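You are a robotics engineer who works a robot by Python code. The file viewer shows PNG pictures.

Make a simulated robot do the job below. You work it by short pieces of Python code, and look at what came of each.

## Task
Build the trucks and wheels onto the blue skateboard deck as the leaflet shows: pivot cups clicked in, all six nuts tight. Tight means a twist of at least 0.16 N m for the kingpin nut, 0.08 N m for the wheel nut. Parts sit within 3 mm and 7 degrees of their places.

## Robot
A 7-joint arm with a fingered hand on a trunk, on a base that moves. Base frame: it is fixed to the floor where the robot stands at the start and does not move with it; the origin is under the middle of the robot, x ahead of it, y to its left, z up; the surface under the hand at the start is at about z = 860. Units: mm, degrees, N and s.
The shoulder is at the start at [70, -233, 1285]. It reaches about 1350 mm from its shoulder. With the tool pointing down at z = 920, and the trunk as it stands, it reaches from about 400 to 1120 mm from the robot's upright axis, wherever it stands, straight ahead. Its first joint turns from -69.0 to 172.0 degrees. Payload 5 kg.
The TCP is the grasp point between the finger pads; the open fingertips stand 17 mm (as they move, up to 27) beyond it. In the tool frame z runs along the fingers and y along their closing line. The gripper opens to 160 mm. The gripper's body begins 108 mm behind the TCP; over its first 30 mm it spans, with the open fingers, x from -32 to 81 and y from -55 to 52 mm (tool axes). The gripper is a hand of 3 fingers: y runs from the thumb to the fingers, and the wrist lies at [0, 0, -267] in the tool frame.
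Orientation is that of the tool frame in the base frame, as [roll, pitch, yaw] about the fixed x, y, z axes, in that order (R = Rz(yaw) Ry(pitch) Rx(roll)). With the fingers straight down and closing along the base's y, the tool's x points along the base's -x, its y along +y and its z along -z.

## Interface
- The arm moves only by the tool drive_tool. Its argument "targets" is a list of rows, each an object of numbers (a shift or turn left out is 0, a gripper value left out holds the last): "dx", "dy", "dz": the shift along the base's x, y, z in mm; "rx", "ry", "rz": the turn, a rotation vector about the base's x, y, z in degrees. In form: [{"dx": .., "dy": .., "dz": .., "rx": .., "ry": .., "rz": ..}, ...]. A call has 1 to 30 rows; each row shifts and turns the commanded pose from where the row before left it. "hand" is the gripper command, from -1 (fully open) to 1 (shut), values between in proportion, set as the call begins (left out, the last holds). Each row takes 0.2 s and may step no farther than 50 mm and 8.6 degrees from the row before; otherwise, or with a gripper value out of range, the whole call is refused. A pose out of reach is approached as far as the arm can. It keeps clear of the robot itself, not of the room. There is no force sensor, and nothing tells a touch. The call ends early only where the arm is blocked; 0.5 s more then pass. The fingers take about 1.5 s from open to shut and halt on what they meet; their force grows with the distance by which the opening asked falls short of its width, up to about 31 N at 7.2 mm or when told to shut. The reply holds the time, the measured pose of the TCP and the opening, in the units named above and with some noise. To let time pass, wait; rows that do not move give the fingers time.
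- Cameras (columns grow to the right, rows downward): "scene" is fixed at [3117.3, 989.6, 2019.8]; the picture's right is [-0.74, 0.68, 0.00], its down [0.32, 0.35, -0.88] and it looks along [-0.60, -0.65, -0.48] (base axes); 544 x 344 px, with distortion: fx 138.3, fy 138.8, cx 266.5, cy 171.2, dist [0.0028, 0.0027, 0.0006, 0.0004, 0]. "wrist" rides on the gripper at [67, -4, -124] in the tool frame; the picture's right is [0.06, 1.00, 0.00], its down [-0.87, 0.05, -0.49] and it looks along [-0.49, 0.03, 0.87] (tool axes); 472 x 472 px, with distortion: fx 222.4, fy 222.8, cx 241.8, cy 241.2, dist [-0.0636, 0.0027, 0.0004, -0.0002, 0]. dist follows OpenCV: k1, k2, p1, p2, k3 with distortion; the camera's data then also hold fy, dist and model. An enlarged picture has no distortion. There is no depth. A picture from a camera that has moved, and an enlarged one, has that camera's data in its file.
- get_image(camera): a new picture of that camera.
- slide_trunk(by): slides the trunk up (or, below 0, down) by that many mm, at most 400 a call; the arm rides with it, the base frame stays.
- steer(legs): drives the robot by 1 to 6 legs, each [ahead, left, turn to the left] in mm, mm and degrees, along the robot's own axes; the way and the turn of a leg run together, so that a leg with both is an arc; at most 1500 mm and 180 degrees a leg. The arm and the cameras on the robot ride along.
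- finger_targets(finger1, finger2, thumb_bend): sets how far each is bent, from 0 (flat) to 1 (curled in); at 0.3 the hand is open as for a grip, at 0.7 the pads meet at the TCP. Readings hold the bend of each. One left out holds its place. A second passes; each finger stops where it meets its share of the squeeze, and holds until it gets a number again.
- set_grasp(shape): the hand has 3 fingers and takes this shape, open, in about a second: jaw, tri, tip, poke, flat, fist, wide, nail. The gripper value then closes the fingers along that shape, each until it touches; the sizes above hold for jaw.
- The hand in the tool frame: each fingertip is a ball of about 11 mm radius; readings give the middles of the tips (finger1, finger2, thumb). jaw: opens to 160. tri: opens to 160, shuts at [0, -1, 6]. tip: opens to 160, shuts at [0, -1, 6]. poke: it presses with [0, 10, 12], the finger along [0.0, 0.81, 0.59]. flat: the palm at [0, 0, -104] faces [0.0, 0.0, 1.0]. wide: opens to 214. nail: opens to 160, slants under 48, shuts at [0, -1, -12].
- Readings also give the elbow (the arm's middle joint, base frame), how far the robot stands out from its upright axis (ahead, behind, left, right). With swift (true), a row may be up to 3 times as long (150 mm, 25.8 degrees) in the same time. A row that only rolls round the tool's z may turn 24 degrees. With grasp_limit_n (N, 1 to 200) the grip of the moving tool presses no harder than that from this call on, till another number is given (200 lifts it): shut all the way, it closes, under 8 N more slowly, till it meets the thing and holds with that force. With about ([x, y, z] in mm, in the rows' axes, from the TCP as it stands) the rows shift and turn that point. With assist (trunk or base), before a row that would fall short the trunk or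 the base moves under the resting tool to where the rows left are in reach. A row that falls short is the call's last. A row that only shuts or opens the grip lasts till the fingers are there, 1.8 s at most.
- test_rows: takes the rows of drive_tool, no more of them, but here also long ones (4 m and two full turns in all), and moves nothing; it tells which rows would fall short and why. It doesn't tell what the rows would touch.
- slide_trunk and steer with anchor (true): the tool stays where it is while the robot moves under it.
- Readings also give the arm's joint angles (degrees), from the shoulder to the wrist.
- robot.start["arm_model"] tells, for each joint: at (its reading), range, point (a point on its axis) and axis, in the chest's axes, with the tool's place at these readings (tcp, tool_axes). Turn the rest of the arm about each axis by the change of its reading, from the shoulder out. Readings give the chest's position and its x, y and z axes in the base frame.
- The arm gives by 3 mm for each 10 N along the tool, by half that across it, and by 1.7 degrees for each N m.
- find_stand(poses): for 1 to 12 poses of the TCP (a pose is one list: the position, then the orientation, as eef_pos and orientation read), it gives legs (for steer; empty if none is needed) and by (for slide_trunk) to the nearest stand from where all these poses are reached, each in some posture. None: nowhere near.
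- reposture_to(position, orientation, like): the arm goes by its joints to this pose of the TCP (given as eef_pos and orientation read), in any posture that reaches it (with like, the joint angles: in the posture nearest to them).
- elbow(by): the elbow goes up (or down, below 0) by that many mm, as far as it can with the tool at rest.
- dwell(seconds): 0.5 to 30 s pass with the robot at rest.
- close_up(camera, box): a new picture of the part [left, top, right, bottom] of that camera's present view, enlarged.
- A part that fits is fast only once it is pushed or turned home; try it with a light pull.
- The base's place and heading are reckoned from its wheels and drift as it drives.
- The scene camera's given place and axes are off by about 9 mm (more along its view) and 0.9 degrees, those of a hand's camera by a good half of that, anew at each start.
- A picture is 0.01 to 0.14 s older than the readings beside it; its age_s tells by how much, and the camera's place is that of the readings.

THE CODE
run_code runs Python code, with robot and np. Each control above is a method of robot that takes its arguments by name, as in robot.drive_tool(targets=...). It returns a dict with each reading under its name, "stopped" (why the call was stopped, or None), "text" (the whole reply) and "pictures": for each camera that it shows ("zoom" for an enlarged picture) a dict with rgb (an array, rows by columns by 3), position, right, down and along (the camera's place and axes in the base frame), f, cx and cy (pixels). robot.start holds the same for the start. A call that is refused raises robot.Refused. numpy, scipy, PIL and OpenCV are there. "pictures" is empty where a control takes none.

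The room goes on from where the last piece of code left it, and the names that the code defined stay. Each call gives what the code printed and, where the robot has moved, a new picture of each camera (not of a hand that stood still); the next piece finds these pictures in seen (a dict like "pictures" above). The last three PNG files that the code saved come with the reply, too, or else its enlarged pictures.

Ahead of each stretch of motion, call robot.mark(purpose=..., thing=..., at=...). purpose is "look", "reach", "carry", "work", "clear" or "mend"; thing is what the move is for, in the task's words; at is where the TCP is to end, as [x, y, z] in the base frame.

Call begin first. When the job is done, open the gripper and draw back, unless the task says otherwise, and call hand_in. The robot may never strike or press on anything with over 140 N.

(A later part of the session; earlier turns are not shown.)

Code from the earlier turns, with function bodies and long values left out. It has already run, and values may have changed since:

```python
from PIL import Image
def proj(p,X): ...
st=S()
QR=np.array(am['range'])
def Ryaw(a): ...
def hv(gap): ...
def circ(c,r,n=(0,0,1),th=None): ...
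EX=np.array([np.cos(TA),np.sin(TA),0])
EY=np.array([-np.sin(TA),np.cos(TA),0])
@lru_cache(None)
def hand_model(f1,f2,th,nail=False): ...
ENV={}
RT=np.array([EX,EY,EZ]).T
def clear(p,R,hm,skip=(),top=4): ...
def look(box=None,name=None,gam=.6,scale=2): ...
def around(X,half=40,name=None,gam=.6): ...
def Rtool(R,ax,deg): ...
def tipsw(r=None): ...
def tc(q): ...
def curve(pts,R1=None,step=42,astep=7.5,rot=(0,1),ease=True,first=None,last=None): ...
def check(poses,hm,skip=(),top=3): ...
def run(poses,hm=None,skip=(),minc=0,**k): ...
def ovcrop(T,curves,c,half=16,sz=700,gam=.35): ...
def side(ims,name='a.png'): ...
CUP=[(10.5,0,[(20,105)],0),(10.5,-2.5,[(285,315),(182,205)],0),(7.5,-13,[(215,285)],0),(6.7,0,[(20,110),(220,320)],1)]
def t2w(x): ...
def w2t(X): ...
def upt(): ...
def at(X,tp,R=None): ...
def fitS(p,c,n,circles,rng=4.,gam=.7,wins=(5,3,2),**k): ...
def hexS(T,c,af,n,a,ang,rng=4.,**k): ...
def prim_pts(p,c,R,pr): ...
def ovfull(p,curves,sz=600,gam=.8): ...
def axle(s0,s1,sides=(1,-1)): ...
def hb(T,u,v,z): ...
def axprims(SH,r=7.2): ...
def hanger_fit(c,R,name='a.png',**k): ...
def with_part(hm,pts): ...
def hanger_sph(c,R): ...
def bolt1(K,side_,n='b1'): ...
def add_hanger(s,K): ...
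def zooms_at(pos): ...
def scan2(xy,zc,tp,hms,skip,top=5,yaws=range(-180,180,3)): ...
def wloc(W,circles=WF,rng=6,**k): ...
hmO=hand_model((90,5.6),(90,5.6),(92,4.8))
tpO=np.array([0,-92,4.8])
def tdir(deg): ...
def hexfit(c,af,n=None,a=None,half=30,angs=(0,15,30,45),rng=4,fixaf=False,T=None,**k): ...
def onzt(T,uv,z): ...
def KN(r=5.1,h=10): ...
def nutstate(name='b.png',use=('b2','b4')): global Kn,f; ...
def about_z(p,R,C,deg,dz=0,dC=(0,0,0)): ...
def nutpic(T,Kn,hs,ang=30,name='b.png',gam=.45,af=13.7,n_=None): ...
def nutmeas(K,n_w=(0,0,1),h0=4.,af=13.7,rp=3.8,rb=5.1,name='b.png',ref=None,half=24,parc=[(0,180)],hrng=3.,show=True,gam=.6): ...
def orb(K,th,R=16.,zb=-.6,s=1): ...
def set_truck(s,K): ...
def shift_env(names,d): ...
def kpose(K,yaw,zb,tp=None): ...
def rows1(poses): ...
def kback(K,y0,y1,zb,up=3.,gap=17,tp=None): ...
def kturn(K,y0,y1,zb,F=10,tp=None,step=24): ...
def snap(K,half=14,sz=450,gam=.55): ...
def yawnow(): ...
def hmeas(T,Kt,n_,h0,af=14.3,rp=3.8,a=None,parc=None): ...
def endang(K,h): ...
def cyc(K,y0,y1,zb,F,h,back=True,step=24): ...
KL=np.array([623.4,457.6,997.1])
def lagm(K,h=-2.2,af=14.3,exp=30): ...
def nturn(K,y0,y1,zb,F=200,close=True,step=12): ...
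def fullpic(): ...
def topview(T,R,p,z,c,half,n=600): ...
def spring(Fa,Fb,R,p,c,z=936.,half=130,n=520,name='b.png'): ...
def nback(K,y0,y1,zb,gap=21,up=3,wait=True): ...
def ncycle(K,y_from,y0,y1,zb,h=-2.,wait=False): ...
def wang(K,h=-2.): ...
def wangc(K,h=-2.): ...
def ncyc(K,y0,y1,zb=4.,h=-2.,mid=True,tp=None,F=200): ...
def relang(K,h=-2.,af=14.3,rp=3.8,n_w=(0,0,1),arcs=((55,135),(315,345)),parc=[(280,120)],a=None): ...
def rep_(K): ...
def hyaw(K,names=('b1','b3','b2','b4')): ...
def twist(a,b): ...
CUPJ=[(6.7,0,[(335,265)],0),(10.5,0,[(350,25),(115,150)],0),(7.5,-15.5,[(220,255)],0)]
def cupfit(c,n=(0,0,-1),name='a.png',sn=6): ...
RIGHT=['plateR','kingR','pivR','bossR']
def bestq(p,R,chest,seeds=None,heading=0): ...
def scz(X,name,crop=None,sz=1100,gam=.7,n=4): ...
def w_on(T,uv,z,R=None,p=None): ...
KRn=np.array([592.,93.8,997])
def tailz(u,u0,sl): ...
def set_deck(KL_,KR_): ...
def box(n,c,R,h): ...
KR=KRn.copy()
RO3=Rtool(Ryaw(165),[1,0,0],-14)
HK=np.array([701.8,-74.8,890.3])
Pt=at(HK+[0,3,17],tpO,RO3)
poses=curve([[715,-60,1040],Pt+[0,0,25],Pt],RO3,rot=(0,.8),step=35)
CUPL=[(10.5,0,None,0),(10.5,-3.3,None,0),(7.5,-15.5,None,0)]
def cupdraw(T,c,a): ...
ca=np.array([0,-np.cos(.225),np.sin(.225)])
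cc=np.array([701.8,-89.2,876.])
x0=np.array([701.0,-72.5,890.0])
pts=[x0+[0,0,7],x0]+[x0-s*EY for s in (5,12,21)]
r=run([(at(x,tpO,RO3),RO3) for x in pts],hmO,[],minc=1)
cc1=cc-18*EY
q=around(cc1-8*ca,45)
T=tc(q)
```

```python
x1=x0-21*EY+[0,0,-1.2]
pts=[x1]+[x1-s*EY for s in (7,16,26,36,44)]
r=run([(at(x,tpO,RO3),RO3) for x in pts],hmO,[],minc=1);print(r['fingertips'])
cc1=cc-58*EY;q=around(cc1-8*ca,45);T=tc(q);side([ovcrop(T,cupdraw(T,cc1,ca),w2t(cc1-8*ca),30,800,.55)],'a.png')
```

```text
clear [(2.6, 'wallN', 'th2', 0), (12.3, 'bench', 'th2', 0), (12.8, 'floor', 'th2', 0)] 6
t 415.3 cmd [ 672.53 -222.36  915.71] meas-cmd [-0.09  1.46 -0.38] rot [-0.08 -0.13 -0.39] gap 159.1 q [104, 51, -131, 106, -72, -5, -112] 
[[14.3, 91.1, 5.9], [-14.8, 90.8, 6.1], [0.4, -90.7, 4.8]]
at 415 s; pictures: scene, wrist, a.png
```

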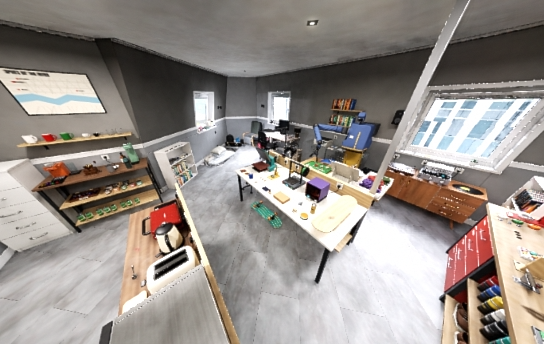

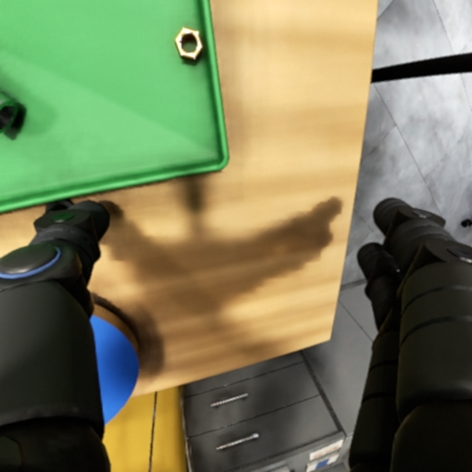

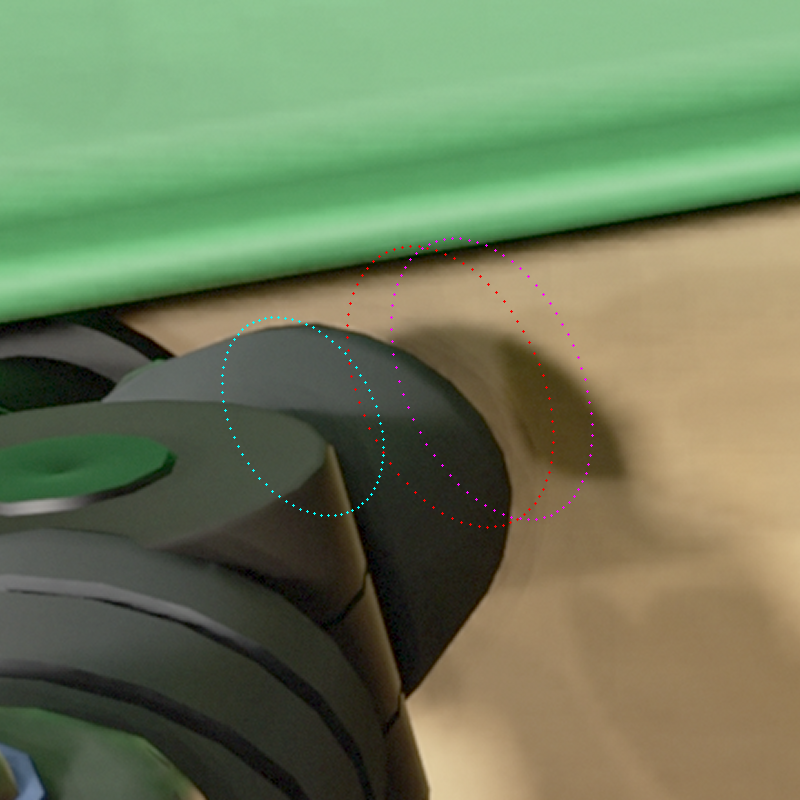

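```python
import inspect
q=look();Image.fromarray((255*(q['rgb']/255.)**.6).astype(np.uint8)).resize((944,944),Image.BICUBIC).save('a.png')
around([700,-120,872],45,'b.png')
scz([700,-120,872],'c.png')
print(tipsw(), st.last['bend'], st.last['joint angles'])
print({k:(v if not isinstance(v,dict) else v) for k,v in ENV.items() if 'tray' in k or 'wall' in k or 'tail' in k or 'bench' in k})
print(list(ENV.keys()))
```

```text
[[ 662.36 -311.27  931.75]
 [ 634.37 -303.31  931.41]
 [ 695.93 -137.31  888.66]] [0.3, 0.3, 0.3] [104.4, 50.8, -130.8, 105.9, -72.1, -4.9, -112.2]
{'wallL': ('box', array([901.4 , 211.94, 871.5 ]), array([[ 1.  ,  0.09,  0.  ],
       [-0.09,  1.  ,  0.  ],
       [ 0.  ,  0.  ,  1.  ]]), array([162.5,   2. ,  11.5])), 'wallR': ('box', array([ 860.47, -244.43,  871.5 ]), array([[ 1.  ,  0.09,  0.  ],
       [-0.09,  1.  ,  0.  ],
       [ 0.  ,  0.  ,  1.  ]]), array([161.5,   2. ,  11.5])), 'wallN': ('box', array([721.49,  -2.89, 871.5 ]), array([[ 1.  ,  0.09,  0.  ],
       [-0.09,  1.  ,  0.  ],
       [ 0.  ,  0.  ,  1.  ]]), array([  2. , 232. ,  11.5])), 'wallF': ('box', array([1037.37,  -29.53,  871.5 ]), array([[ 1.  ,  0.09,  0.  ],
       [-0.09,  1.  ,  0.  ],
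       [ 0.  ,  0.  ,  1.  ]]), array([  2. , 231. ,  11.5])), 'bench': ('box', array([805.05, 280.9 , 832.75]), array([[ 1.  ,  0.09,  0.  ],
       [-0.09,  1.  ,  0.  ],
       [ 0.  ,  0.  ,  1.  ]]), array([322.5 , 650.  ,  32.75])), 'tailR0': ('box', array([583.42,  -4.33, 923.  ]), array([[ 1.  ,  0.09,  0.  ],
       [-0.09,  1.  ,  0.  ],
       [ 0.  ,  0.  ,  1.  ]]), array([103. ,  13.5,  13. ])), 'tailR1': ('box', array([581.24, -29.23, 914.09]), array([[ 1.  ,  0.09,  0.  ],
       [-0.09,  1.  ,  0.  ],
       [ 0.  ,  0.  ,  1.  ]]), array([102. ,  11.5,  13. ])), 'tailR2': ('box', array([579.49, -49.15, 906.5 ]), array([[ 1.  ,  0.09,  0.  ],
       [-0.09,  1.  ,  0.  ],
       [ 0.  ,  0.  ,  1.  ]]), array([98. ,  8.5, 13. ])), 'tailR3': ('box', array([578.1 , -65.09, 900.89]), array([[ 1.  ,  0.09,  0.  ],
       [-0.09,  1.  ,  0.  ],
       [ 0.  ,  0.  ,  1.  ]]), array([91. ,  7.5, 13. ])), 'tailR4': ('box', array([576.79, -80.04, 895.94]), array([[ 1.  ,  0.09,  0.  ],
       [-0.09,  1.  ,  0.  ],
       [ 0.  ,  0.  ,  1.  ]]), array([80. ,  7.5, 13. ])), 'tailR5': ('box', array([575.57, -93.98, 890.99]), array([[ 1.  ,  0.09,  0.  ],
       [-0.09,  1.  ,  0.  ],
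       [ 0.  ,  0.  ,  1.  ]]), array([64. ,  6.5, 13. ])), 'tailR6': ('box', array([ 574.57, -105.44,  886.7 ]), array([[ 1.  ,  0.09,  0.  ],
       [-0.09,  1.  ,  0.  ],
       [ 0.  ,  0.  ,  1.  ]]), array([40.,  5., 13.])), 'tailL0': ('box', array([631.98, 555.73, 923.  ]), array([[ 1.  ,  0.09,  0.  ],
       [-0.09,  1.  ,  0.  ],
       [ 0.  ,  0.  ,  1.  ]]), array([103. ,  13.5,  13. ])), 'tailL1': ('box', array([634.16, 580.63, 914.09]), array([[ 1.  ,  0.09,  0.  ],
       [-0.09,  1.  ,  0.  ],
       [ 0.  ,  0.  ,  1.  ]]), array([102. ,  11.5,  13. ])), 'tailL2': ('box', array([635.91, 600.55, 906.5 ]), array([[ 1.  ,  0.09,  0.  ],
       [-0.09,  1.  ,  0.  ],
       [ 0.  ,  0.  ,  1.  ]]), array([98. ,  8.5, 13. ])), 'tailL3': ('box', array([637.3 , 616.49, 900.89]), array([[ 1.  ,  0.09,  0.  ],
       [-0.09,  1.  ,  0.  ],
       [ 0.  ,  0.  ,  1.  ]]), array([91. ,  7.5, 13. ])), 'tailL4': ('box', array([638.61, 631.44, 895.94]), array([[ 1.  ,  0.09,  0.  ],
       [-0.09,  1.  ,  0.  ],
       [ 0.  ,  0.  ,  1.  ]]), array([80. ,  7.5, 13. ])), 'tailL5': ('box', array([639.83, 645.38, 890.99]), array([[ 1.  ,  0.09,  0.  ],
       [-0.09,  1.  ,  0.  ],
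       [ 0.  ,  0.  ,  1.  ]]), array([64. ,  6.5, 13. ])), 'tailL6': ('box', array([640.83, 656.84, 886.7 ]), array([[ 1.  ,  0.09,  0.  ],
       [-0.09,  1.  ,  0.  ],
       [ 0.  ,  0.  ,  1.  ]]), array([40.,  5., 13.]))}
['floor', 'wallL', 'wallR', 'wallN', 'wallF', 'bench', 'easel', 'peg1', 'peg2', 'peg3', 'peg4', 'wheelA', 'wheelB', 'wheelC', 'wheelD', 'bushB', 'coneB', 'knutA', 'wnutA', 'wnutB', 'wnutC', 'wnutD', 'ring2', 'axle2', 'body2', 'toolstem', 'toolbar', 'deck', 'plateL', 'plateR', 'kingL', 'kingR', 'pivL', 'pivR', 'bossL', 'bossR', 'stackL', 'post1', 'hbodyL', 'hmidL', 'haxleL', 'hringL', 'peg4s', 'tailR0', 'tailR1', 'tailR2', 'tailR3', 'tailR4', 'tailR5', 'tailR6', 'tailL0', 'tailL1', 'tailL2', 'tailL3', 'tailL4', 'tailL5', 'tailL6']
at 415 s; pictures: a.png, b.png, c.png
```

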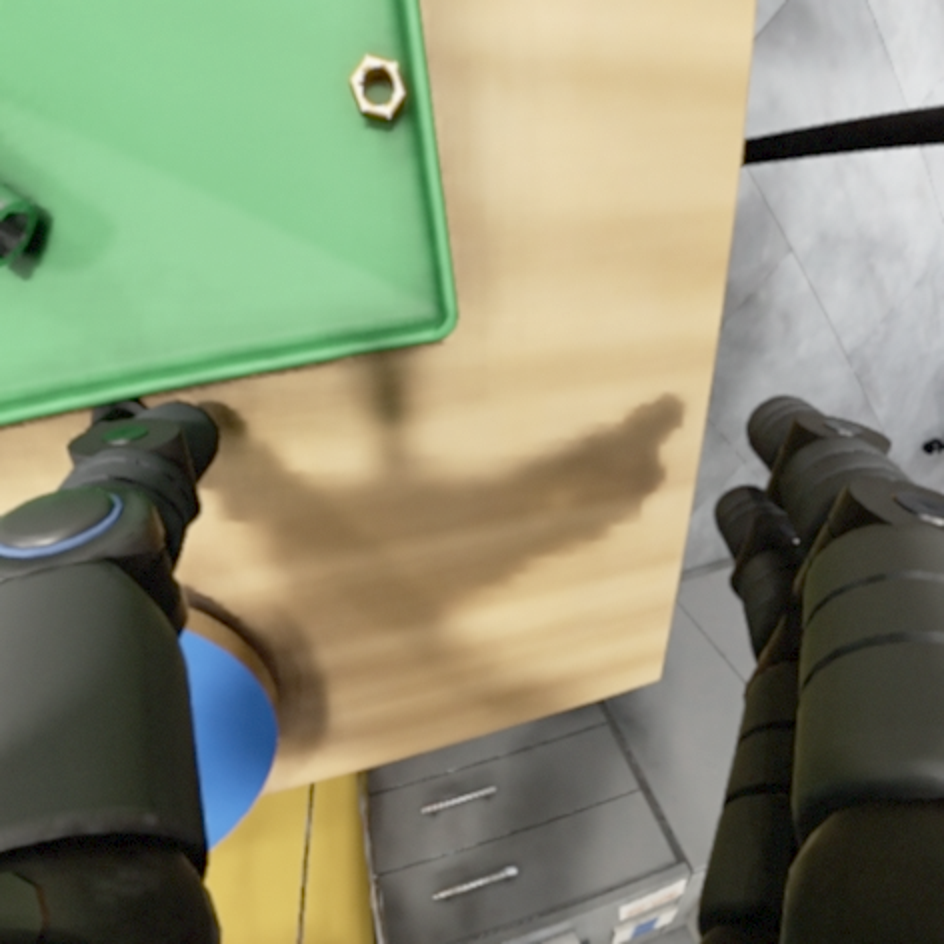

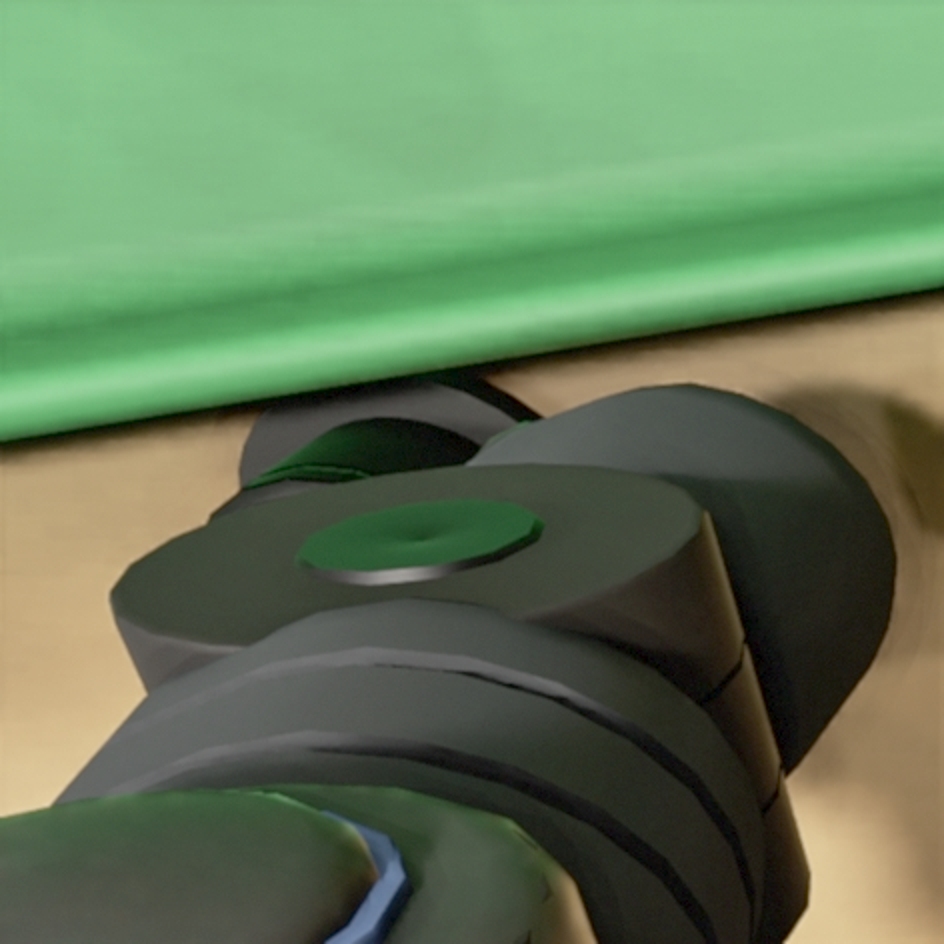

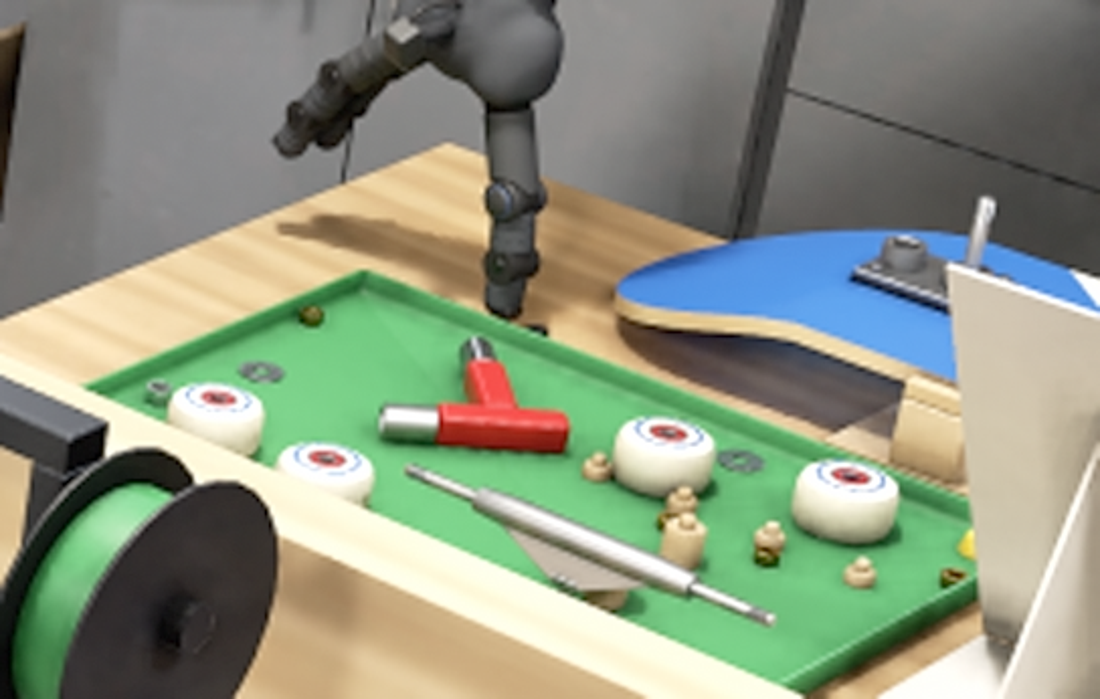

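```python
R1=Ryaw(175)
P1=np.array([690,-165,945.])
poses=curve([st.p+[0,-3,18],P1],R1,rot=(.25,1))
print(check(poses,hmO,top=5))
robot.mark(purpose='mend',thing='pivot cup',at=P1.tolist())
run(poses,hmO,minc=1)
q=look();Image.fromarray((255*(q['rgb']/255.)**.6).astype(np.uint8)).resize((944,944),Image.BICUBIC).save('a.png')
around([700,-120,872],35,'b.png',.45)
scz([700,-120,872],'c.png',crop=120)
```

```text
[(5.0, 'wallN', 'th2', 0), (16.7, 'floor', 'th2', 0), (16.8, 'bench', 'th2', 0), (19.8, 'tailR2', 'th2', 4), (20.6, 'tailR1', 'th2', 4)]
clear [(5.0, 'wallN', 'th2', 0), (16.7, 'floor', 'th2', 0), (16.8, 'bench', 'th2', 0)] 5
t 416.8 cmd [ 690. -165.  945.] meas-cmd [-0.49  0.5  -0.34] rot [-0.07 -0.12 -0.42] gap 159.0 q [104, 56, -123, 108, -67, 0, -125]
at 417 s; pictures: scene, wrist, a.png, b.png, c.png
```

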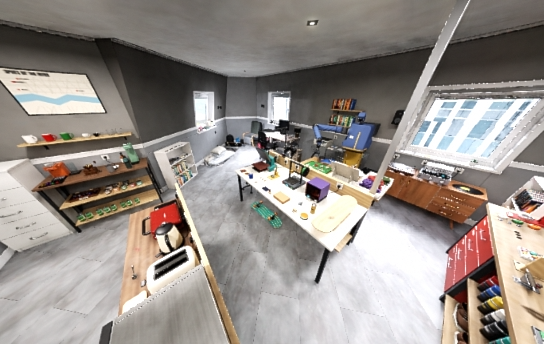

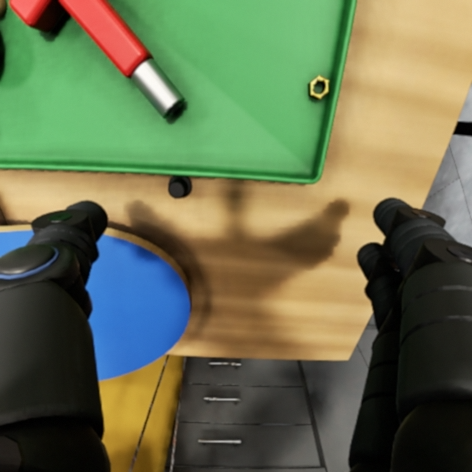

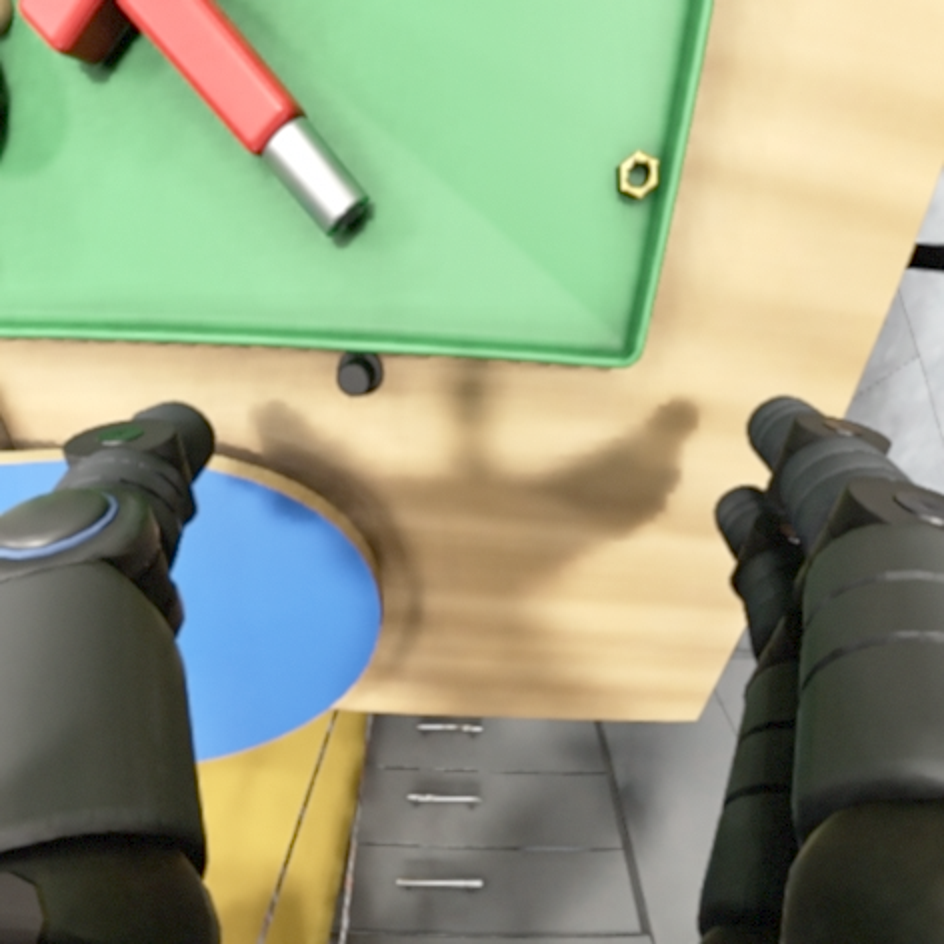

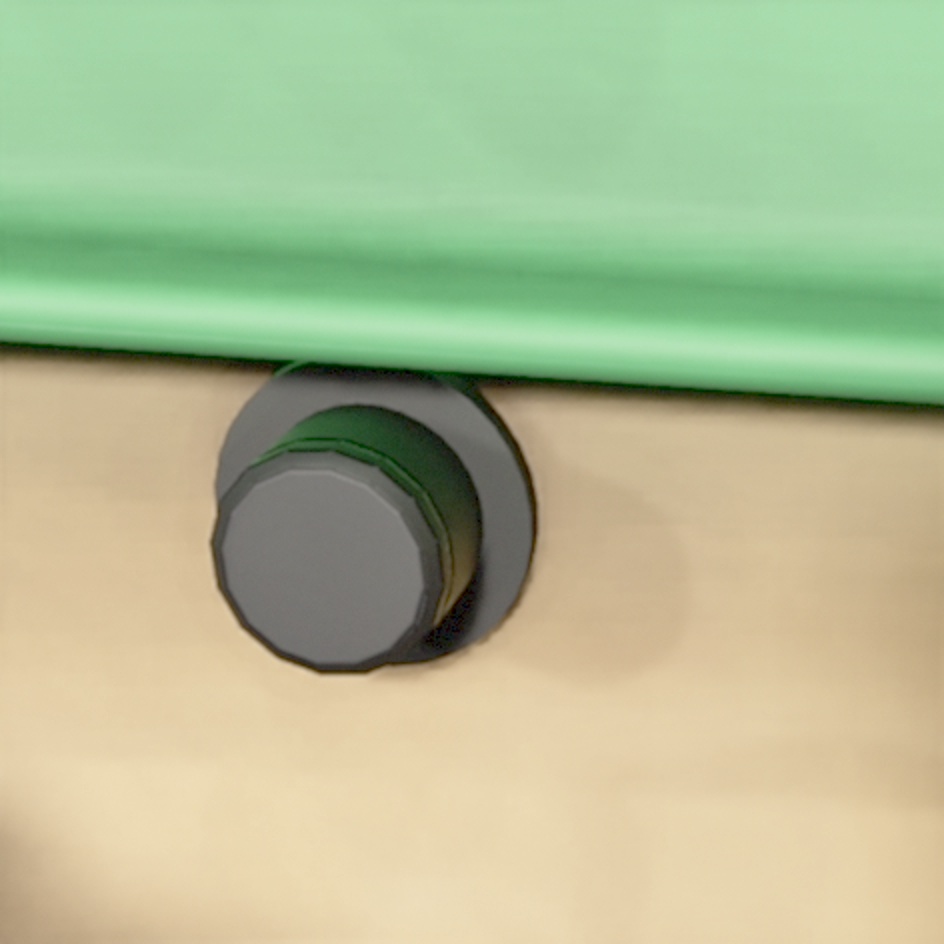

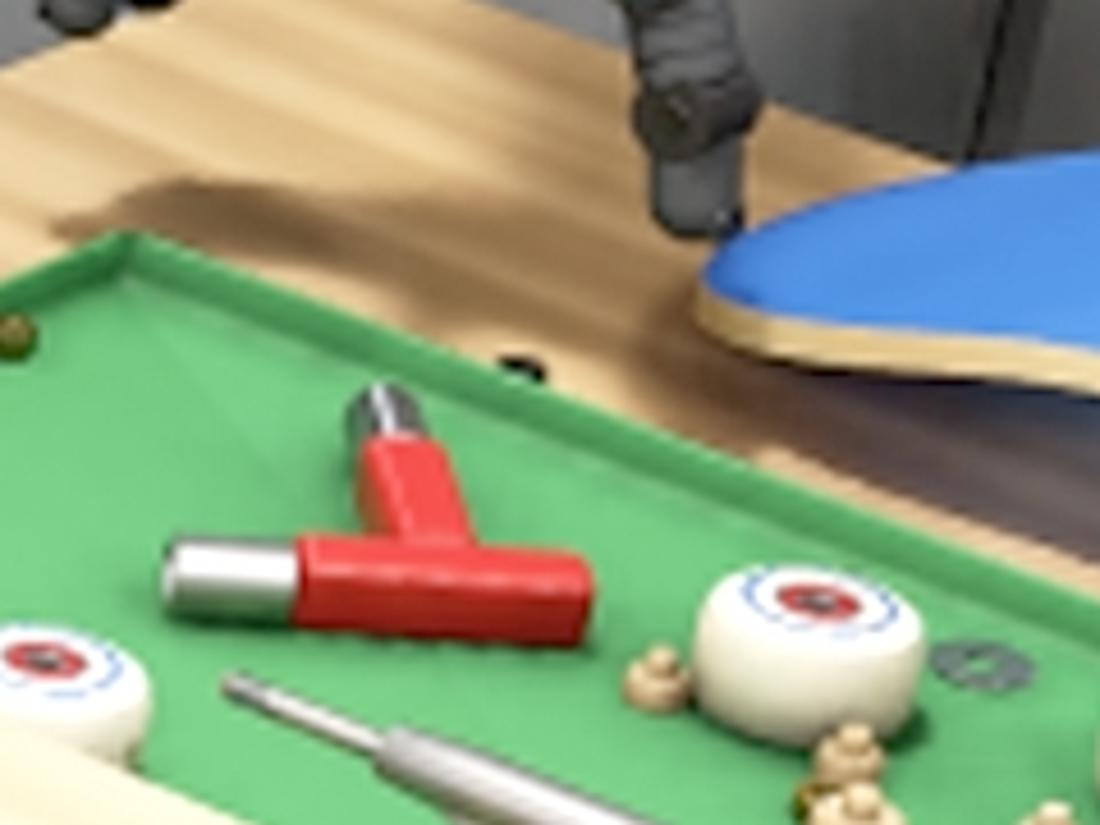

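```python
seenk=set()
for p_,R_,r_ in st.log:
    t=np.array(r_['fingertips']);k=(round(r_['finger_gap']/4),round(t[2,2]/6),round(t[0,0]/3),round(t[1,0]/3),round(t[0,1]/15))
    if k not in seenk:
        seenk.add(k);print(r_['clock'],r_['finger_gap'],t.round(1).tolist(),r_['bend'])
print(CUPL, CUP, CUPJ)
```

```text
14.6 35.0 [[14.5, 29.3, -11.8], [-15.6, 29.1, -12.3], [0.5, -30.6, -13.1]] [0.66, 0.66, 0.51]
21.4 41.6 [[14.6, 26.2, 5.4], [-14.7, -22.6, -27.2], [-0.3, -28.5, 5.2]] [0.62, 0.89, 0.62]
25.6 34.8 [[14.7, 26.4, 5.9], [-15.7, -25.0, -52.9], [0.6, -19.7, -5.0]] [0.62, 1.0, 0.62]
28.6 23.5 [[14.5, 23.3, 7.9], [-15.7, -25.0, -52.9], [-0.1, -9.2, -5.8]] [0.63, 1.0, 0.66]
31.8 22.3 [[15.9, 21.5, 6.9], [-15.7, -25.0, -52.9], [0.2, -8.7, -5.7]] [0.64, 1.0, 0.66]
36.8 40.9 [[15.9, 30.6, 6.0], [-15.7, -25.0, -52.9], [0.1, -21.9, -3.1]] [0.6, 1.0, 0.61]
47.9 13.1 [[14.5, 16.2, -12.3], [-15.4, 15.3, -11.6], [-0.7, -22.3, -13.7]] [0.72, 0.73, 0.56]
58.7 33.3 [[13.9, 27.6, -11.4], [-15.3, 27.2, -12.4], [-0.6, -29.0, -12.7]] [0.66, 0.66, 0.52]
64.8 28.2 [[14.5, 24.5, 6.3], [-14.5, 23.8, 6.0], [-0.4, -25.4, 3.4]] [0.63, 0.64, 0.63]
67.7 17.8 [[15.5, 13.8, 5.6], [-15.2, 19.6, 6.3], [-0.1, -21.6, 4.7]] [0.68, 0.65, 0.65]
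69.2 13.6 [[14.4, 12.5, 4.7], [-15.4, 19.2, 7.4], [0.1, -17.7, 3.9]] [0.7, 0.66, 0.66]
77.8 35.5 [[15.0, 28.7, 6.1], [-15.5, 29.0, 6.5], [-0.3, -27.6, 4.4]] [0.61, 0.61, 0.61]
97.4 33.9 [[15.2, 28.2, 7.0], [-14.9, 27.9, 6.3], [-0.2, -28.1, 5.1]] [0.61, 0.62, 0.61]
102.7 22.5 [[14.9, 21.9, 6.8], [-15.8, 22.3, 6.0], [-0.2, -23.8, 5.0]] [0.64, 0.64, 0.64]
105.2 2.2 [[15.1, 7.9, 5.7], [-14.2, 14.0, 5.4], [-0.3, -12.4, 4.4]] [0.71, 0.68, 0.7]
106.5 0.1 [[15.4, 6.2, 5.4], [-14.9, 6.8, 4.4], [0.4, -6.2, 3.3]] [0.72, 0.71, 0.71]
108.5 104.1 [[14.8, 57.2, 5.8], [-14.5, 56.2, 6.4], [0.5, -67.0, 4.8]] [0.47, 0.47, 0.41]
113.2 8.5 [[15.0, 12.7, -12.3], [-14.9, 12.6, -11.8], [-0.4, -18.9, -13.7]] [0.73, 0.73, 0.57]
121.1 2.9 [[15.0, 8.6, -13.0], [-14.6, 9.5, -12.7], [-0.1, -13.9, -13.5]] [0.75, 0.75, 0.86]
122.1 20.8 [[14.6, 21.2, -11.2], [-14.3, 21.8, -11.8], [0.1, -22.8, -12.6]] [0.7, 0.7, 0.55]
129.5 6.3 [[14.9, 13.0, 6.9], [-15.0, 9.7, 5.6], [-0.4, -18.1, 4.8]] [0.69, 0.7, 0.67]
130.7 0.0 [[14.7, 3.1, 4.3], [-15.2, 3.5, 3.5], [-0.5, -4.6, 1.9]] [0.73, 0.73, 0.72]
140.4 158.7 [[14.9, 90.1, 5.9], [-15.5, 88.8, 6.0], [-0.2, -89.4, 6.5]] [0.3, 0.3, 0.31]
156.0 54.3 [[15.0, 32.2, -10.9], [-15.7, 32.2, -10.9], [0.5, -46.3, 1.5]] [0.63, 0.63, 0.5]
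159.9 0.0 [[15.8, 5.9, -12.2], [-15.7, 6.1, -12.0], [0.3, -10.9, -13.9]] [0.76, 0.76, 0.85]
175.1 29.1 [[15.3, 24.6, -11.4], [-14.6, 25.1, -12.2], [0.1, -27.9, -12.7]] [0.68, 0.68, 0.52]
189.5 24.2 [[14.7, 23.5, -11.9], [-14.6, 22.6, -12.4], [-0.5, -23.5, -12.8]] [0.7, 0.7, 0.55]
191.0 1.3 [[14.5, 9.2, -12.7], [-14.8, 11.0, -11.9], [0.1, -13.8, -13.0]] [0.75, 0.74, 0.61]
214.3 108.5 [[14.8, 65.4, 5.8], [-15.9, 65.1, 6.2], [-0.4, -67.0, 4.8]] [0.43, 0.43, 0.43]
216.9 111.5 [[14.8, 65.4, 5.8], [-15.9, 65.1, 6.2], [0.2, -71.4, 4.6]] [0.43, 0.43, 0.42]
236.8 2.8 [[14.7, 3.9, 3.4], [-15.1, 14.0, 6.9], [0.1, -13.5, 4.6]] [0.73, 0.68, 0.69]
250.8 3.7 [[14.6, 7.2, 3.7], [-14.7, 12.9, 6.8], [0.3, -10.8, 3.0]] [0.72, 0.69, 0.69]
325.7 25.1 [[15.2, 20.5, -11.6], [-15.2, 20.4, -11.3], [0.1, -28.1, -12.8]] [0.7, 0.71, 0.52]
331.9 16.7 [[15.0, 17.8, -11.9], [-15.2, 19.2, -11.9], [-0.1, -21.3, -13.2]] [0.71, 0.71, 0.57]
345.1 2.9 [[15.4, 4.9, -14.3], [-15.2, 14.4, -11.3], [0.0, -15.0, -13.2]] [0.77, 0.72, 0.6]
@lru_cache(None)
[(10.5, 0, None, 0), (10.5, -3.3, None, 0), (7.5, -15.5, None, 0)] [(10.5, 0, [(20, 105)], 0), (10.5, -2.5, [(285, 315), (182, 205)], 0), (7.5, -13, [(215, 285)], 0), (6.7, 0, [(20, 110), (220, 320)], 1)] [(6.7, 0, [(335, 265)], 0), (10.5, 0, [(350, 25), (115, 150)], 0), (7.5, -15.5, [(220, 255)], 0)]
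at 417 s; pictures: none, as the robot has not moved
```

```python
q=around([700,-120,872],30);T=tc(q)
up=upt()
c0=w2t([700.5,-119,868.8])
CUPU=[(10.5,0,[(330,60),(190,235)],0),(6.3,13.4,None,0),(7.6,11.5,[(100,200)],0)]
# first guess from the picture
H,W=T['rgb'].shape[:2];print(H,W)
def drawU(T,c,n): return [proj(T,circ(c+h*n,r_,n)) for r_,h in((10.5,-3.3),(10.5,0),(7.5,0),(7.6,11.5),(6.3,13.4))]
im=(255*(T['rgb']/255.)**.45).astype(np.uint8);Image.fromarray(im).resize((W*2,H*2),Image.BICUBIC).save('a.png')
chest=np.array(st.last['chest']['position']) if isinstance(st.last.get('chest'),dict) else None
print([k for k in st.last.keys()])
print(st.last['text'])
```

```text
472 472
['stopped', 'text', 'clock', 'eef_pos', 'orientation', 'finger_gap', 'shape', 'bend', 'fingertips', 'joint angles', 'elbow', "joints allow a turn about the tool's z of", 'trunk travel left (down, up)', 'robot x, y, heading', 'stands out', 'chest position', 'chest axes', 'pictures']
clock: 416.8
eef_pos: [690.6, -164.3, 943.2]
orientation: [179.9, -0.1, -5.4]
finger_gap: 159.0
shape: jaw
bend: [0.3, 0.3, 0.3]
fingertips: [[14.3, 91.1, 5.9], [-14.8, 90.8, 6.1], [0.2, -91.1, 4.9]]
joint angles: [103.6, 56.3, -123.0, 108.0, -67.2, 0.1, -125.0]
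elbow: [403.1, -432.5, 1475.1]
joints allow a turn about the tool's z of: [300.0, -50.0]
trunk travel left (down, up): [-805.0, 135.0]
robot x, y, heading: [-2.9, 251.2, 0.2]
stands out: [783.0, 280.0, 280.0, 788.0]
chest position: [4.7, 246.3, 1413.9]
chest axes: [[1.0, -0.0014, -0.004], [0.0014, 1.0, 0.005], [0.004, -0.005, 1.0]]
at 417 s; pictures: a.png
```

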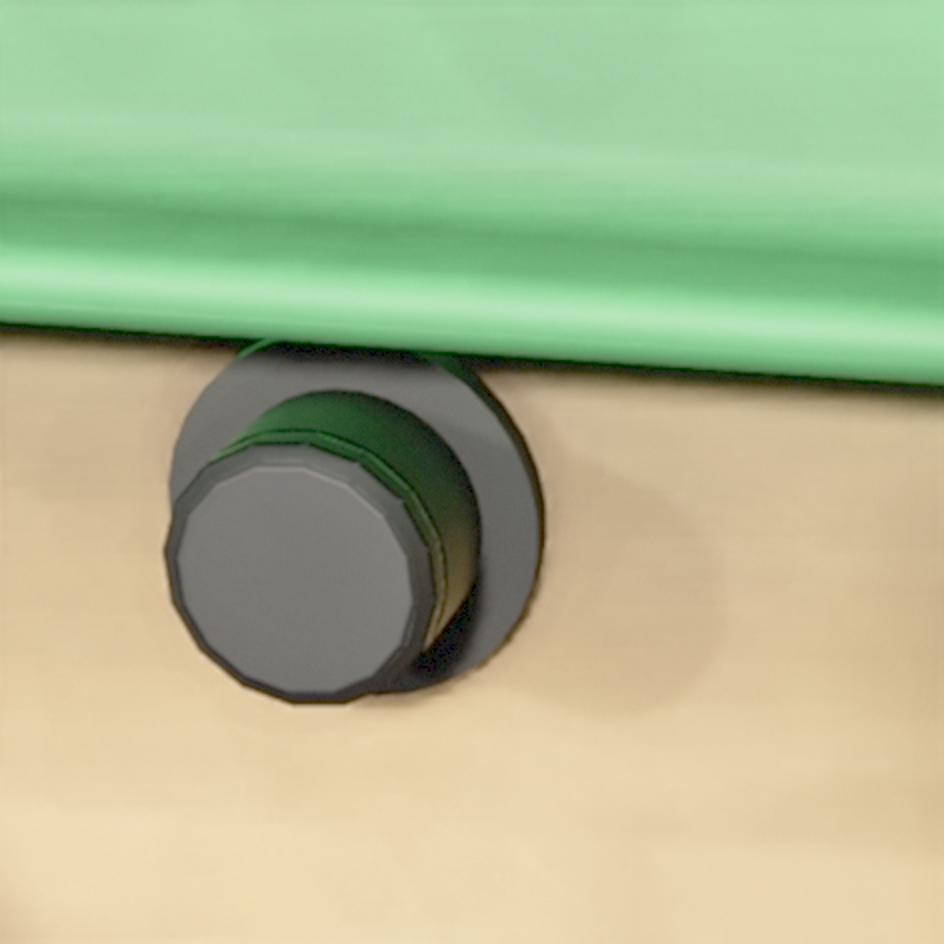

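```python
def cf(pts,z):
    P=np.array([w_on(T,np.array(p)/2.,z)[:2] for p in pts]);A=np.c_[2*P,np.ones(len(P))];s=np.linalg.lstsq(A,(P**2).sum(1),rcond=None)[0];return s[:2],np.sqrt(s[2]+s[:2]@s[:2])
fl=[(170,485),(185,425),(225,372),(440,368),(500,418),(540,510),(528,590),(470,672),(400,692)]
top=[(177,555),(190,512),(222,478),(272,465),(325,474),(372,503),(403,545),(414,595),(400,640),(365,672),(318,686),(265,680),(218,648),(188,602)]
bead=[(165,552),(176,505),(205,468),(250,447),(305,446),(360,465),(407,503),(432,550),(436,605),(420,652),(350,701),(295,703),(240,686),(198,650),(172,602)]
root=[(270,408),(335,390),(400,403),(455,450),(480,520),(472,570)]
for z in (868,869): print('flange',z,cf(fl,z),'root',cf(root,z))
for z in (880,882,884,886): print('top',z,cf(top,z),'bead',cf(bead,z-1))
print('wall edge',[w_on(T,np.array(p)/2.,883) for p in ((10,323),(460,356),(940,384))])
print('wall edge',[w_on(T,np.array(p)/2.,875) for p in ((10,323),(460,356),(940,384))])
print(t2w(T['position']))
chest=np.array(st.last['chest position'])
tpK=np.array([-7.5,0,5.5]);axP=np.array([-0.405,0.914,0])
for yaw in (199,180,160,140,120):
    print(yaw,[ (th,bestq(at([660,-170,895],tpK,Rtool(Ryaw(yaw),axP,th)),Rtool(Ryaw(yaw),axP,th),chest)) for th in (0,45,65,85)])
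print(Rtool(Ryaw(199),axP,80).as_matrix())
```

```text
flange 868 (array([ 697.47, -112.1 ]), np.float64(10.37313710386015)) root (array([ 697.72, -112.04]), np.float64(7.095324185275894))
flange 869 (array([ 697.74, -112.39]), np.float64(10.319414358737582)) root (array([ 697.98, -112.33]), np.float64(7.058577318003682))
top 880 (array([ 697.53, -111.78]), np.float64(6.177505229974265)) bead (array([ 697.26, -111.77]), np.float64(7.293694551420998))
top 882 (array([ 698.1 , -112.39]), np.float64(6.109278111314746)) bead (array([ 697.83, -112.38]), np.float64(7.213582139482283))
top 884 (array([ 698.66, -113.01]), np.float64(6.041050992785699)) bead (array([ 698.39, -113.  ]), np.float64(7.133469727625539))
top 886 (array([ 699.23, -113.63]), np.float64(5.97282387423567)) bead (array([ 698.96, -113.61]), np.float64(7.053357315717393))
wall edge [array([ 711.77, -100.24,  883.  ]), array([ 709.74, -123.01,  883.  ]), array([ 707.91, -147.55,  883.  ])]
wall edge [array([710.11, -97.21, 875.  ]), array([ 707.98, -121.01,  875.  ]), array([ 706.07, -146.65,  875.  ])]
[ 748.85 -167.6  1061.09]
199 [(0, (17.4, [96, 58, -118, 108, -67, -4, -151])), (45, (8.7, [6, 70, -33, 128, -26, -54, 163])), (65, (18.1, [14, 72, -68, 126, 43, -45, 119])), (85, (25.9, [-7, 59, -48, 118, 57, -20, 102]))]
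180 [(0, (16.6, [95, 59, -117, 108, -67, -4, -133])), (45, (16.9, [64, 67, -94, 127, -55, -68, -137])), (65, (17.0, [-2, 47, -41, 125, 67, -55, 80])), (85, (24.1, [-14, 34, -29, 119, 60, -23, 78]))]
160 [(0, (16.1, [94, 59, -116, 108, -68, -4, -113])), (45, (17.1, [27, 58, -64, 125, 41, -98, 131])), (65, (8.5, [31, 56, -64, 123, -45, -107, -147])), (85, None)]
140 [(0, (15.9, [94, 60, -115, 108, -68, -5, -93])), (45, (0.9, [35, 53, -69, 120, 35, -114, 151])), (65, None), (85, None)]
120 [(0, (15.7, [93, 60, -115, 108, -68, -5, -73])), (45, (0.0, [102, 21, -147, 109, -81, -14, -33])), (65, None), (85, None)]
[[ 0.19 -0.01  0.98]
 [ 0.39 -0.92 -0.08]
 [ 0.9   0.4  -0.17]]
at 417 s; pictures: none, as the robot has not moved
```

```python
def trows(poses):
    rows=[];p0,R0=st.p,st.R
    for p,R in poses:
        d=p-p0;rv=(R*R0.inv()).as_rotvec(degrees=True);rows.append(dict(dx=d[0],dy=d[1],dz=d[2],rx=rv[0],ry=rv[1],rz=rv[2]));p0,R0=p,R
    return robot.test_rows(targets=[{k:float(v) for k,v in r.items()} for r in rows])['text']
Rp=Ryaw(199)
for yaw in (230,215,199,185,170):
    ps=[(at([697,-112,879.5],tpK,Rp),Rp)]
    for k,th in enumerate((20,40,50,60,70,80)):
        R=Rtool(Ryaw(199+(yaw-199)*(k+1)/6),axP,th);ps.append((at([660,-170,895],tpK,R),R))
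    print(yaw,trows(ps))
print(QR)
```

```text
230 would fall short: row 3, 4, 5, 6, 7 (row 3: joint 3, 7 at its end (1 is at the shoulder); short by 2.0 mm and 6.0 degrees; another posture of the arm reaches the last pose; with assist the robot looks for a place from which the rows are in reach)
fingertips at the last pose, as now bent (base frame): [[702.0, -233.0, 950.0], [703.0, -245.0, 922.0], [617.0, -95.0, 864.0]]
215 would fall short: row 4, 5, 6, 7 (row 4: joint 3, 7 at its end (1 is at the shoulder); short by 3.0 mm and 13.0 degrees; another posture of the arm reaches the last pose; with assist the robot looks for a place from which the rows are in reach)
fingertips at the last pose, as now bent (base frame): [[685.0, -241.0, 950.0], [682.0, -253.0, 922.0], [638.0, -86.0, 864.0]]
199 would fall short: row 4, 5, 6, 7 (row 4: joint 3, 7 at its end (1 is at the shoulder); short by 2.0 mm and 8.0 degrees; another posture of the arm reaches the last pose; with assist the robot looks for a place from which the rows are in reach)
fingertips at the last pose, as now bent (base frame): [[664.0, -245.0, 950.0], [659.0, -256.0, 922.0], [662.0, -83.0, 864.0]]
185 would fall short: row 4, 5, 6, 7 (row 4: joint 3, 7 at its end (1 is at the shoulder); short by 1.0 mm and 3.0 degrees; another posture of the arm reaches the last pose; with assist the robot looks for a place from which the rows are in reach)
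fingertips at the last pose, as now bent (base frame): [[646.0, -244.0, 950.0], [638.0, -253.0, 922.0], [683.0, -86.0, 864.0]]
170 would fall short: row 5, 6, 7 (row 5: joint 3, 7 at its end (1 is at the shoulder); short by 2.0 mm and 6.0 degrees; another posture of the arm reaches the last pose; with assist the robot looks for a place from which the rows are in reach)
fingertips at the last pose, as now bent (base frame): [[627.0, -238.0, 950.0], [617.0, -244.0, 922.0], [704.0, -95.0, 864.0]]
[[ -66.  170.]
 [ -23.  147.]
 [-147.  147.]
 [   2.  144.]
 [ -84.   84.]
 [-115.  115.]
 [-172.  172.]]
at 417 s; pictures: scene, wrist
```

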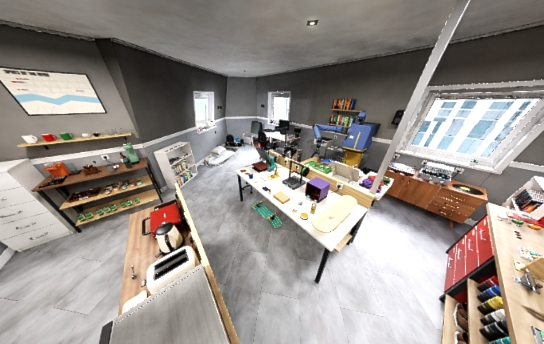

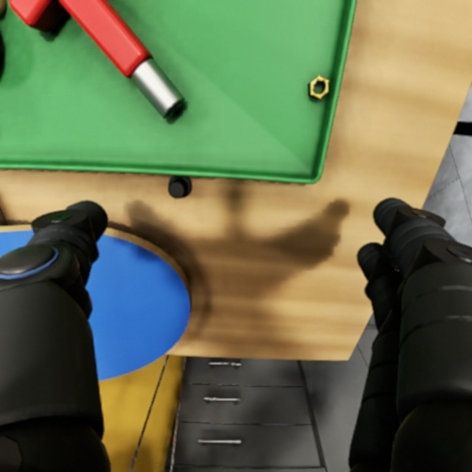

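```python
CU=np.array([697.7,-112.3,878.8]);Rk=Ryaw(150.5);tpF=np.array([7.5,-0.3,5.5])
hm17=hand_model((19.5,6),(19.5,6),(-19.5,5))
Pg=at(CU-1.0*EX,tpF,Rk)
print(clear(Pg,Rk,hm17,top=5))
P1=Pg+[0,0,20]
poses=curve([st.p+[0,22,-2],P1+[0,-3,14],P1],Rk,step=14,rot=(0,.8),last=6)
print(len(poses),check(poses[:3],hmO),check(poses,hm17))
robot.mark(purpose='mend',thing='pivot cup',at=Pg.tolist())
run(poses,hm17,minc=3,hand=hv(17))
print(st.last['fingertips'])
q=around(CU,40,'a.png',.45);T=tc(q)
```

```text
Traceback (most recent call last):
  File "code224", line 2, in <module>
    hm17=hand_model((19.5,6),(19.5,6),(-19.5,5))
  File "code31", line 23, in hand_model
    J=[np.array(v,float) for v in((36,-113),(35,-52.5),(-4,-41),(-25,-53))] if t=='curl' else finger_pts(*t,nail)
                                                                                              ~~~~~~~~~~^^^^^^^^^
  File "code32", line 10, in finger_pts
    return best[1]
           ~~~~^^^
TypeError: 'NoneType' object is not subscriptable
at 417 s; pictures: none, as the robot has not moved
```

```python
hm17=hand_model((19.5,6),(19.5,6),(19.5,5))
Pg=at(CU-1.0*EX,tpF,Rk)
print(clear(Pg,Rk,hm17,top=5))
P1=Pg+[0,0,20]
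poses=curve([st.p+[0,18,0],P1+[0,-3,20],P1],Rk,step=11,rot=(0,.8),last=6)
print(len(poses),check(poses[:3],hmO),check(poses,hm17))
assert check(poses[:3],hmO)[0][0]>3
robot.mark(purpose='mend',thing='pivot cup',at=Pg.tolist())
run(poses,hm17,minc=3,hand=hv(17))
print(st.last['fingertips'])
q=around(CU,40,'a.png',.45);T=tc(q)
```

```text
[(-1.4, 'wallN', 'th2'), (1.8, 'bench', 'f12'), (5.2, 'floor', 'th2'), (15.9, 'tailR4', 'f22'), (19.9, 'tailR5', 'f22')]
8 [(18.6, 'tailR1', 'th2', 0), (20.7, 'tailR2', 'th2', 0), (26.2, 'tailR0', 'th2', 2)] [(9.3, 'wallN', 'th2', 7), (15.5, 'tailR4', 'f22', 7), (19.9, 'tailR5', 'f22', 7)]
clear [(9.3, 'wallN', 'th2', 7), (15.5, 'tailR4', 'f22', 7), (19.9, 'tailR5', 'f22', 7)] 8
t 418.8 cmd [ 690.03 -108.78  904.3 ] meas-cmd [ 0.04  0.63 -1.1 ] rot [-0.33  0.07 -0.02] gap 44.7 q [98, 52, -121, 108, -66, -3, -96] 
[[14.8, 29.2, 6.2], [-15.5, 27.1, 7.3], [0.0, -42.2, 5.1]]
at 419 s; pictures: scene, wrist, a.png
```

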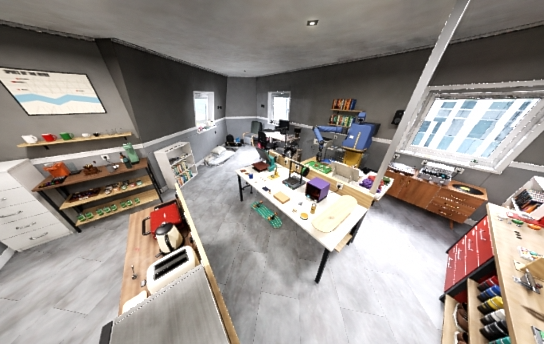

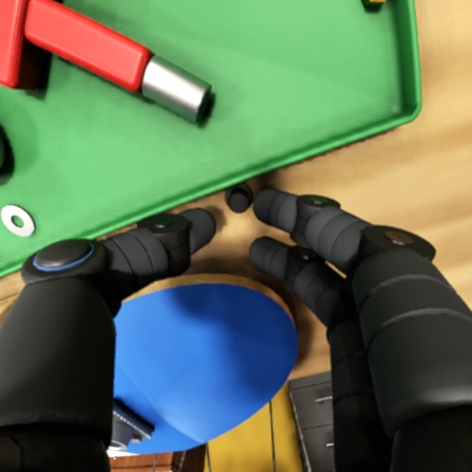

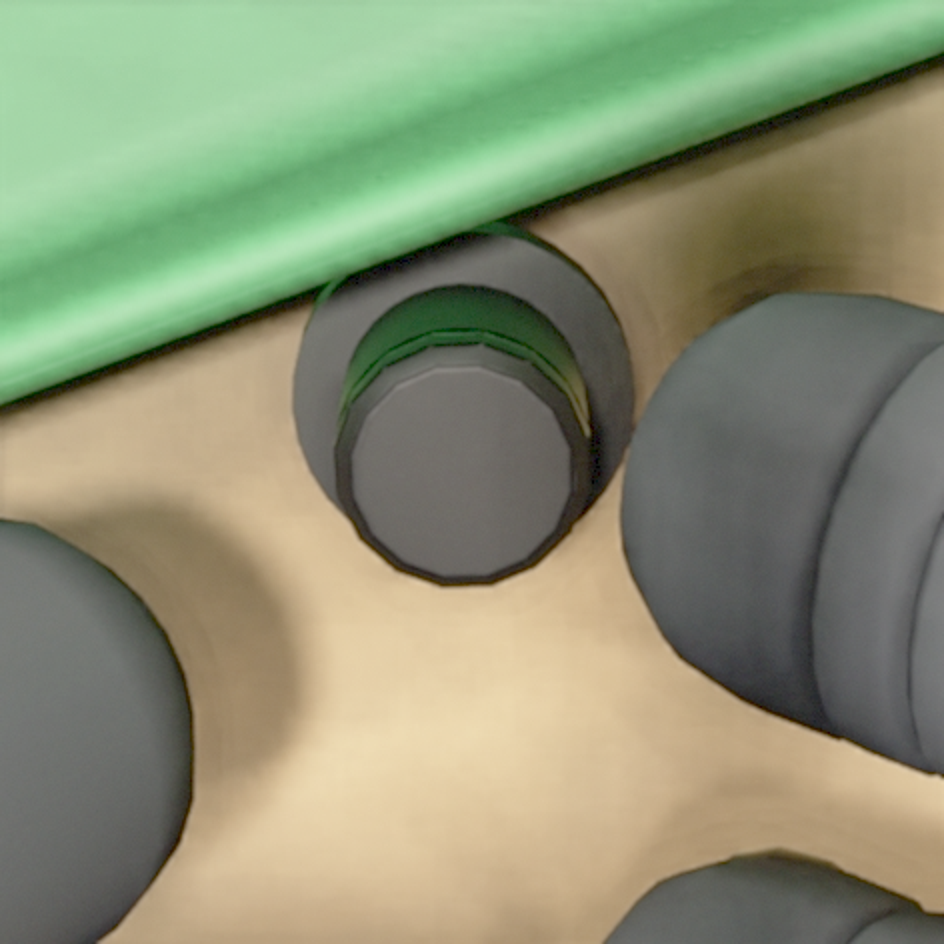

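```python
r=robot.get_image(camera='wrist');print(r['text'][:600])
q=around(CU,40,'a.png',.45);T=tc(q)
up=upt()
CUPU=[(10.35,-13.3,[(300,10),(150,205)],0),(6.1,0,None,0),(7.2,-1,[(20,165)],0)]
f=fitS(T,w2t([697.7,-112.3,882]),up,CUPU,free=False,rng=2.5,gam=.45);print(t2w(f['c']),f['res'])
side([ovcrop(T,f['curves'],f['c'],20,800,.45)],'b.png')
print(st.m-st.p)
```

```text
taken
[ 699.12 -112.64  881.67] 0.3288090255223438
[-0.04  0.63 -1.01]
at 419 s; pictures: a.png, b.png
```

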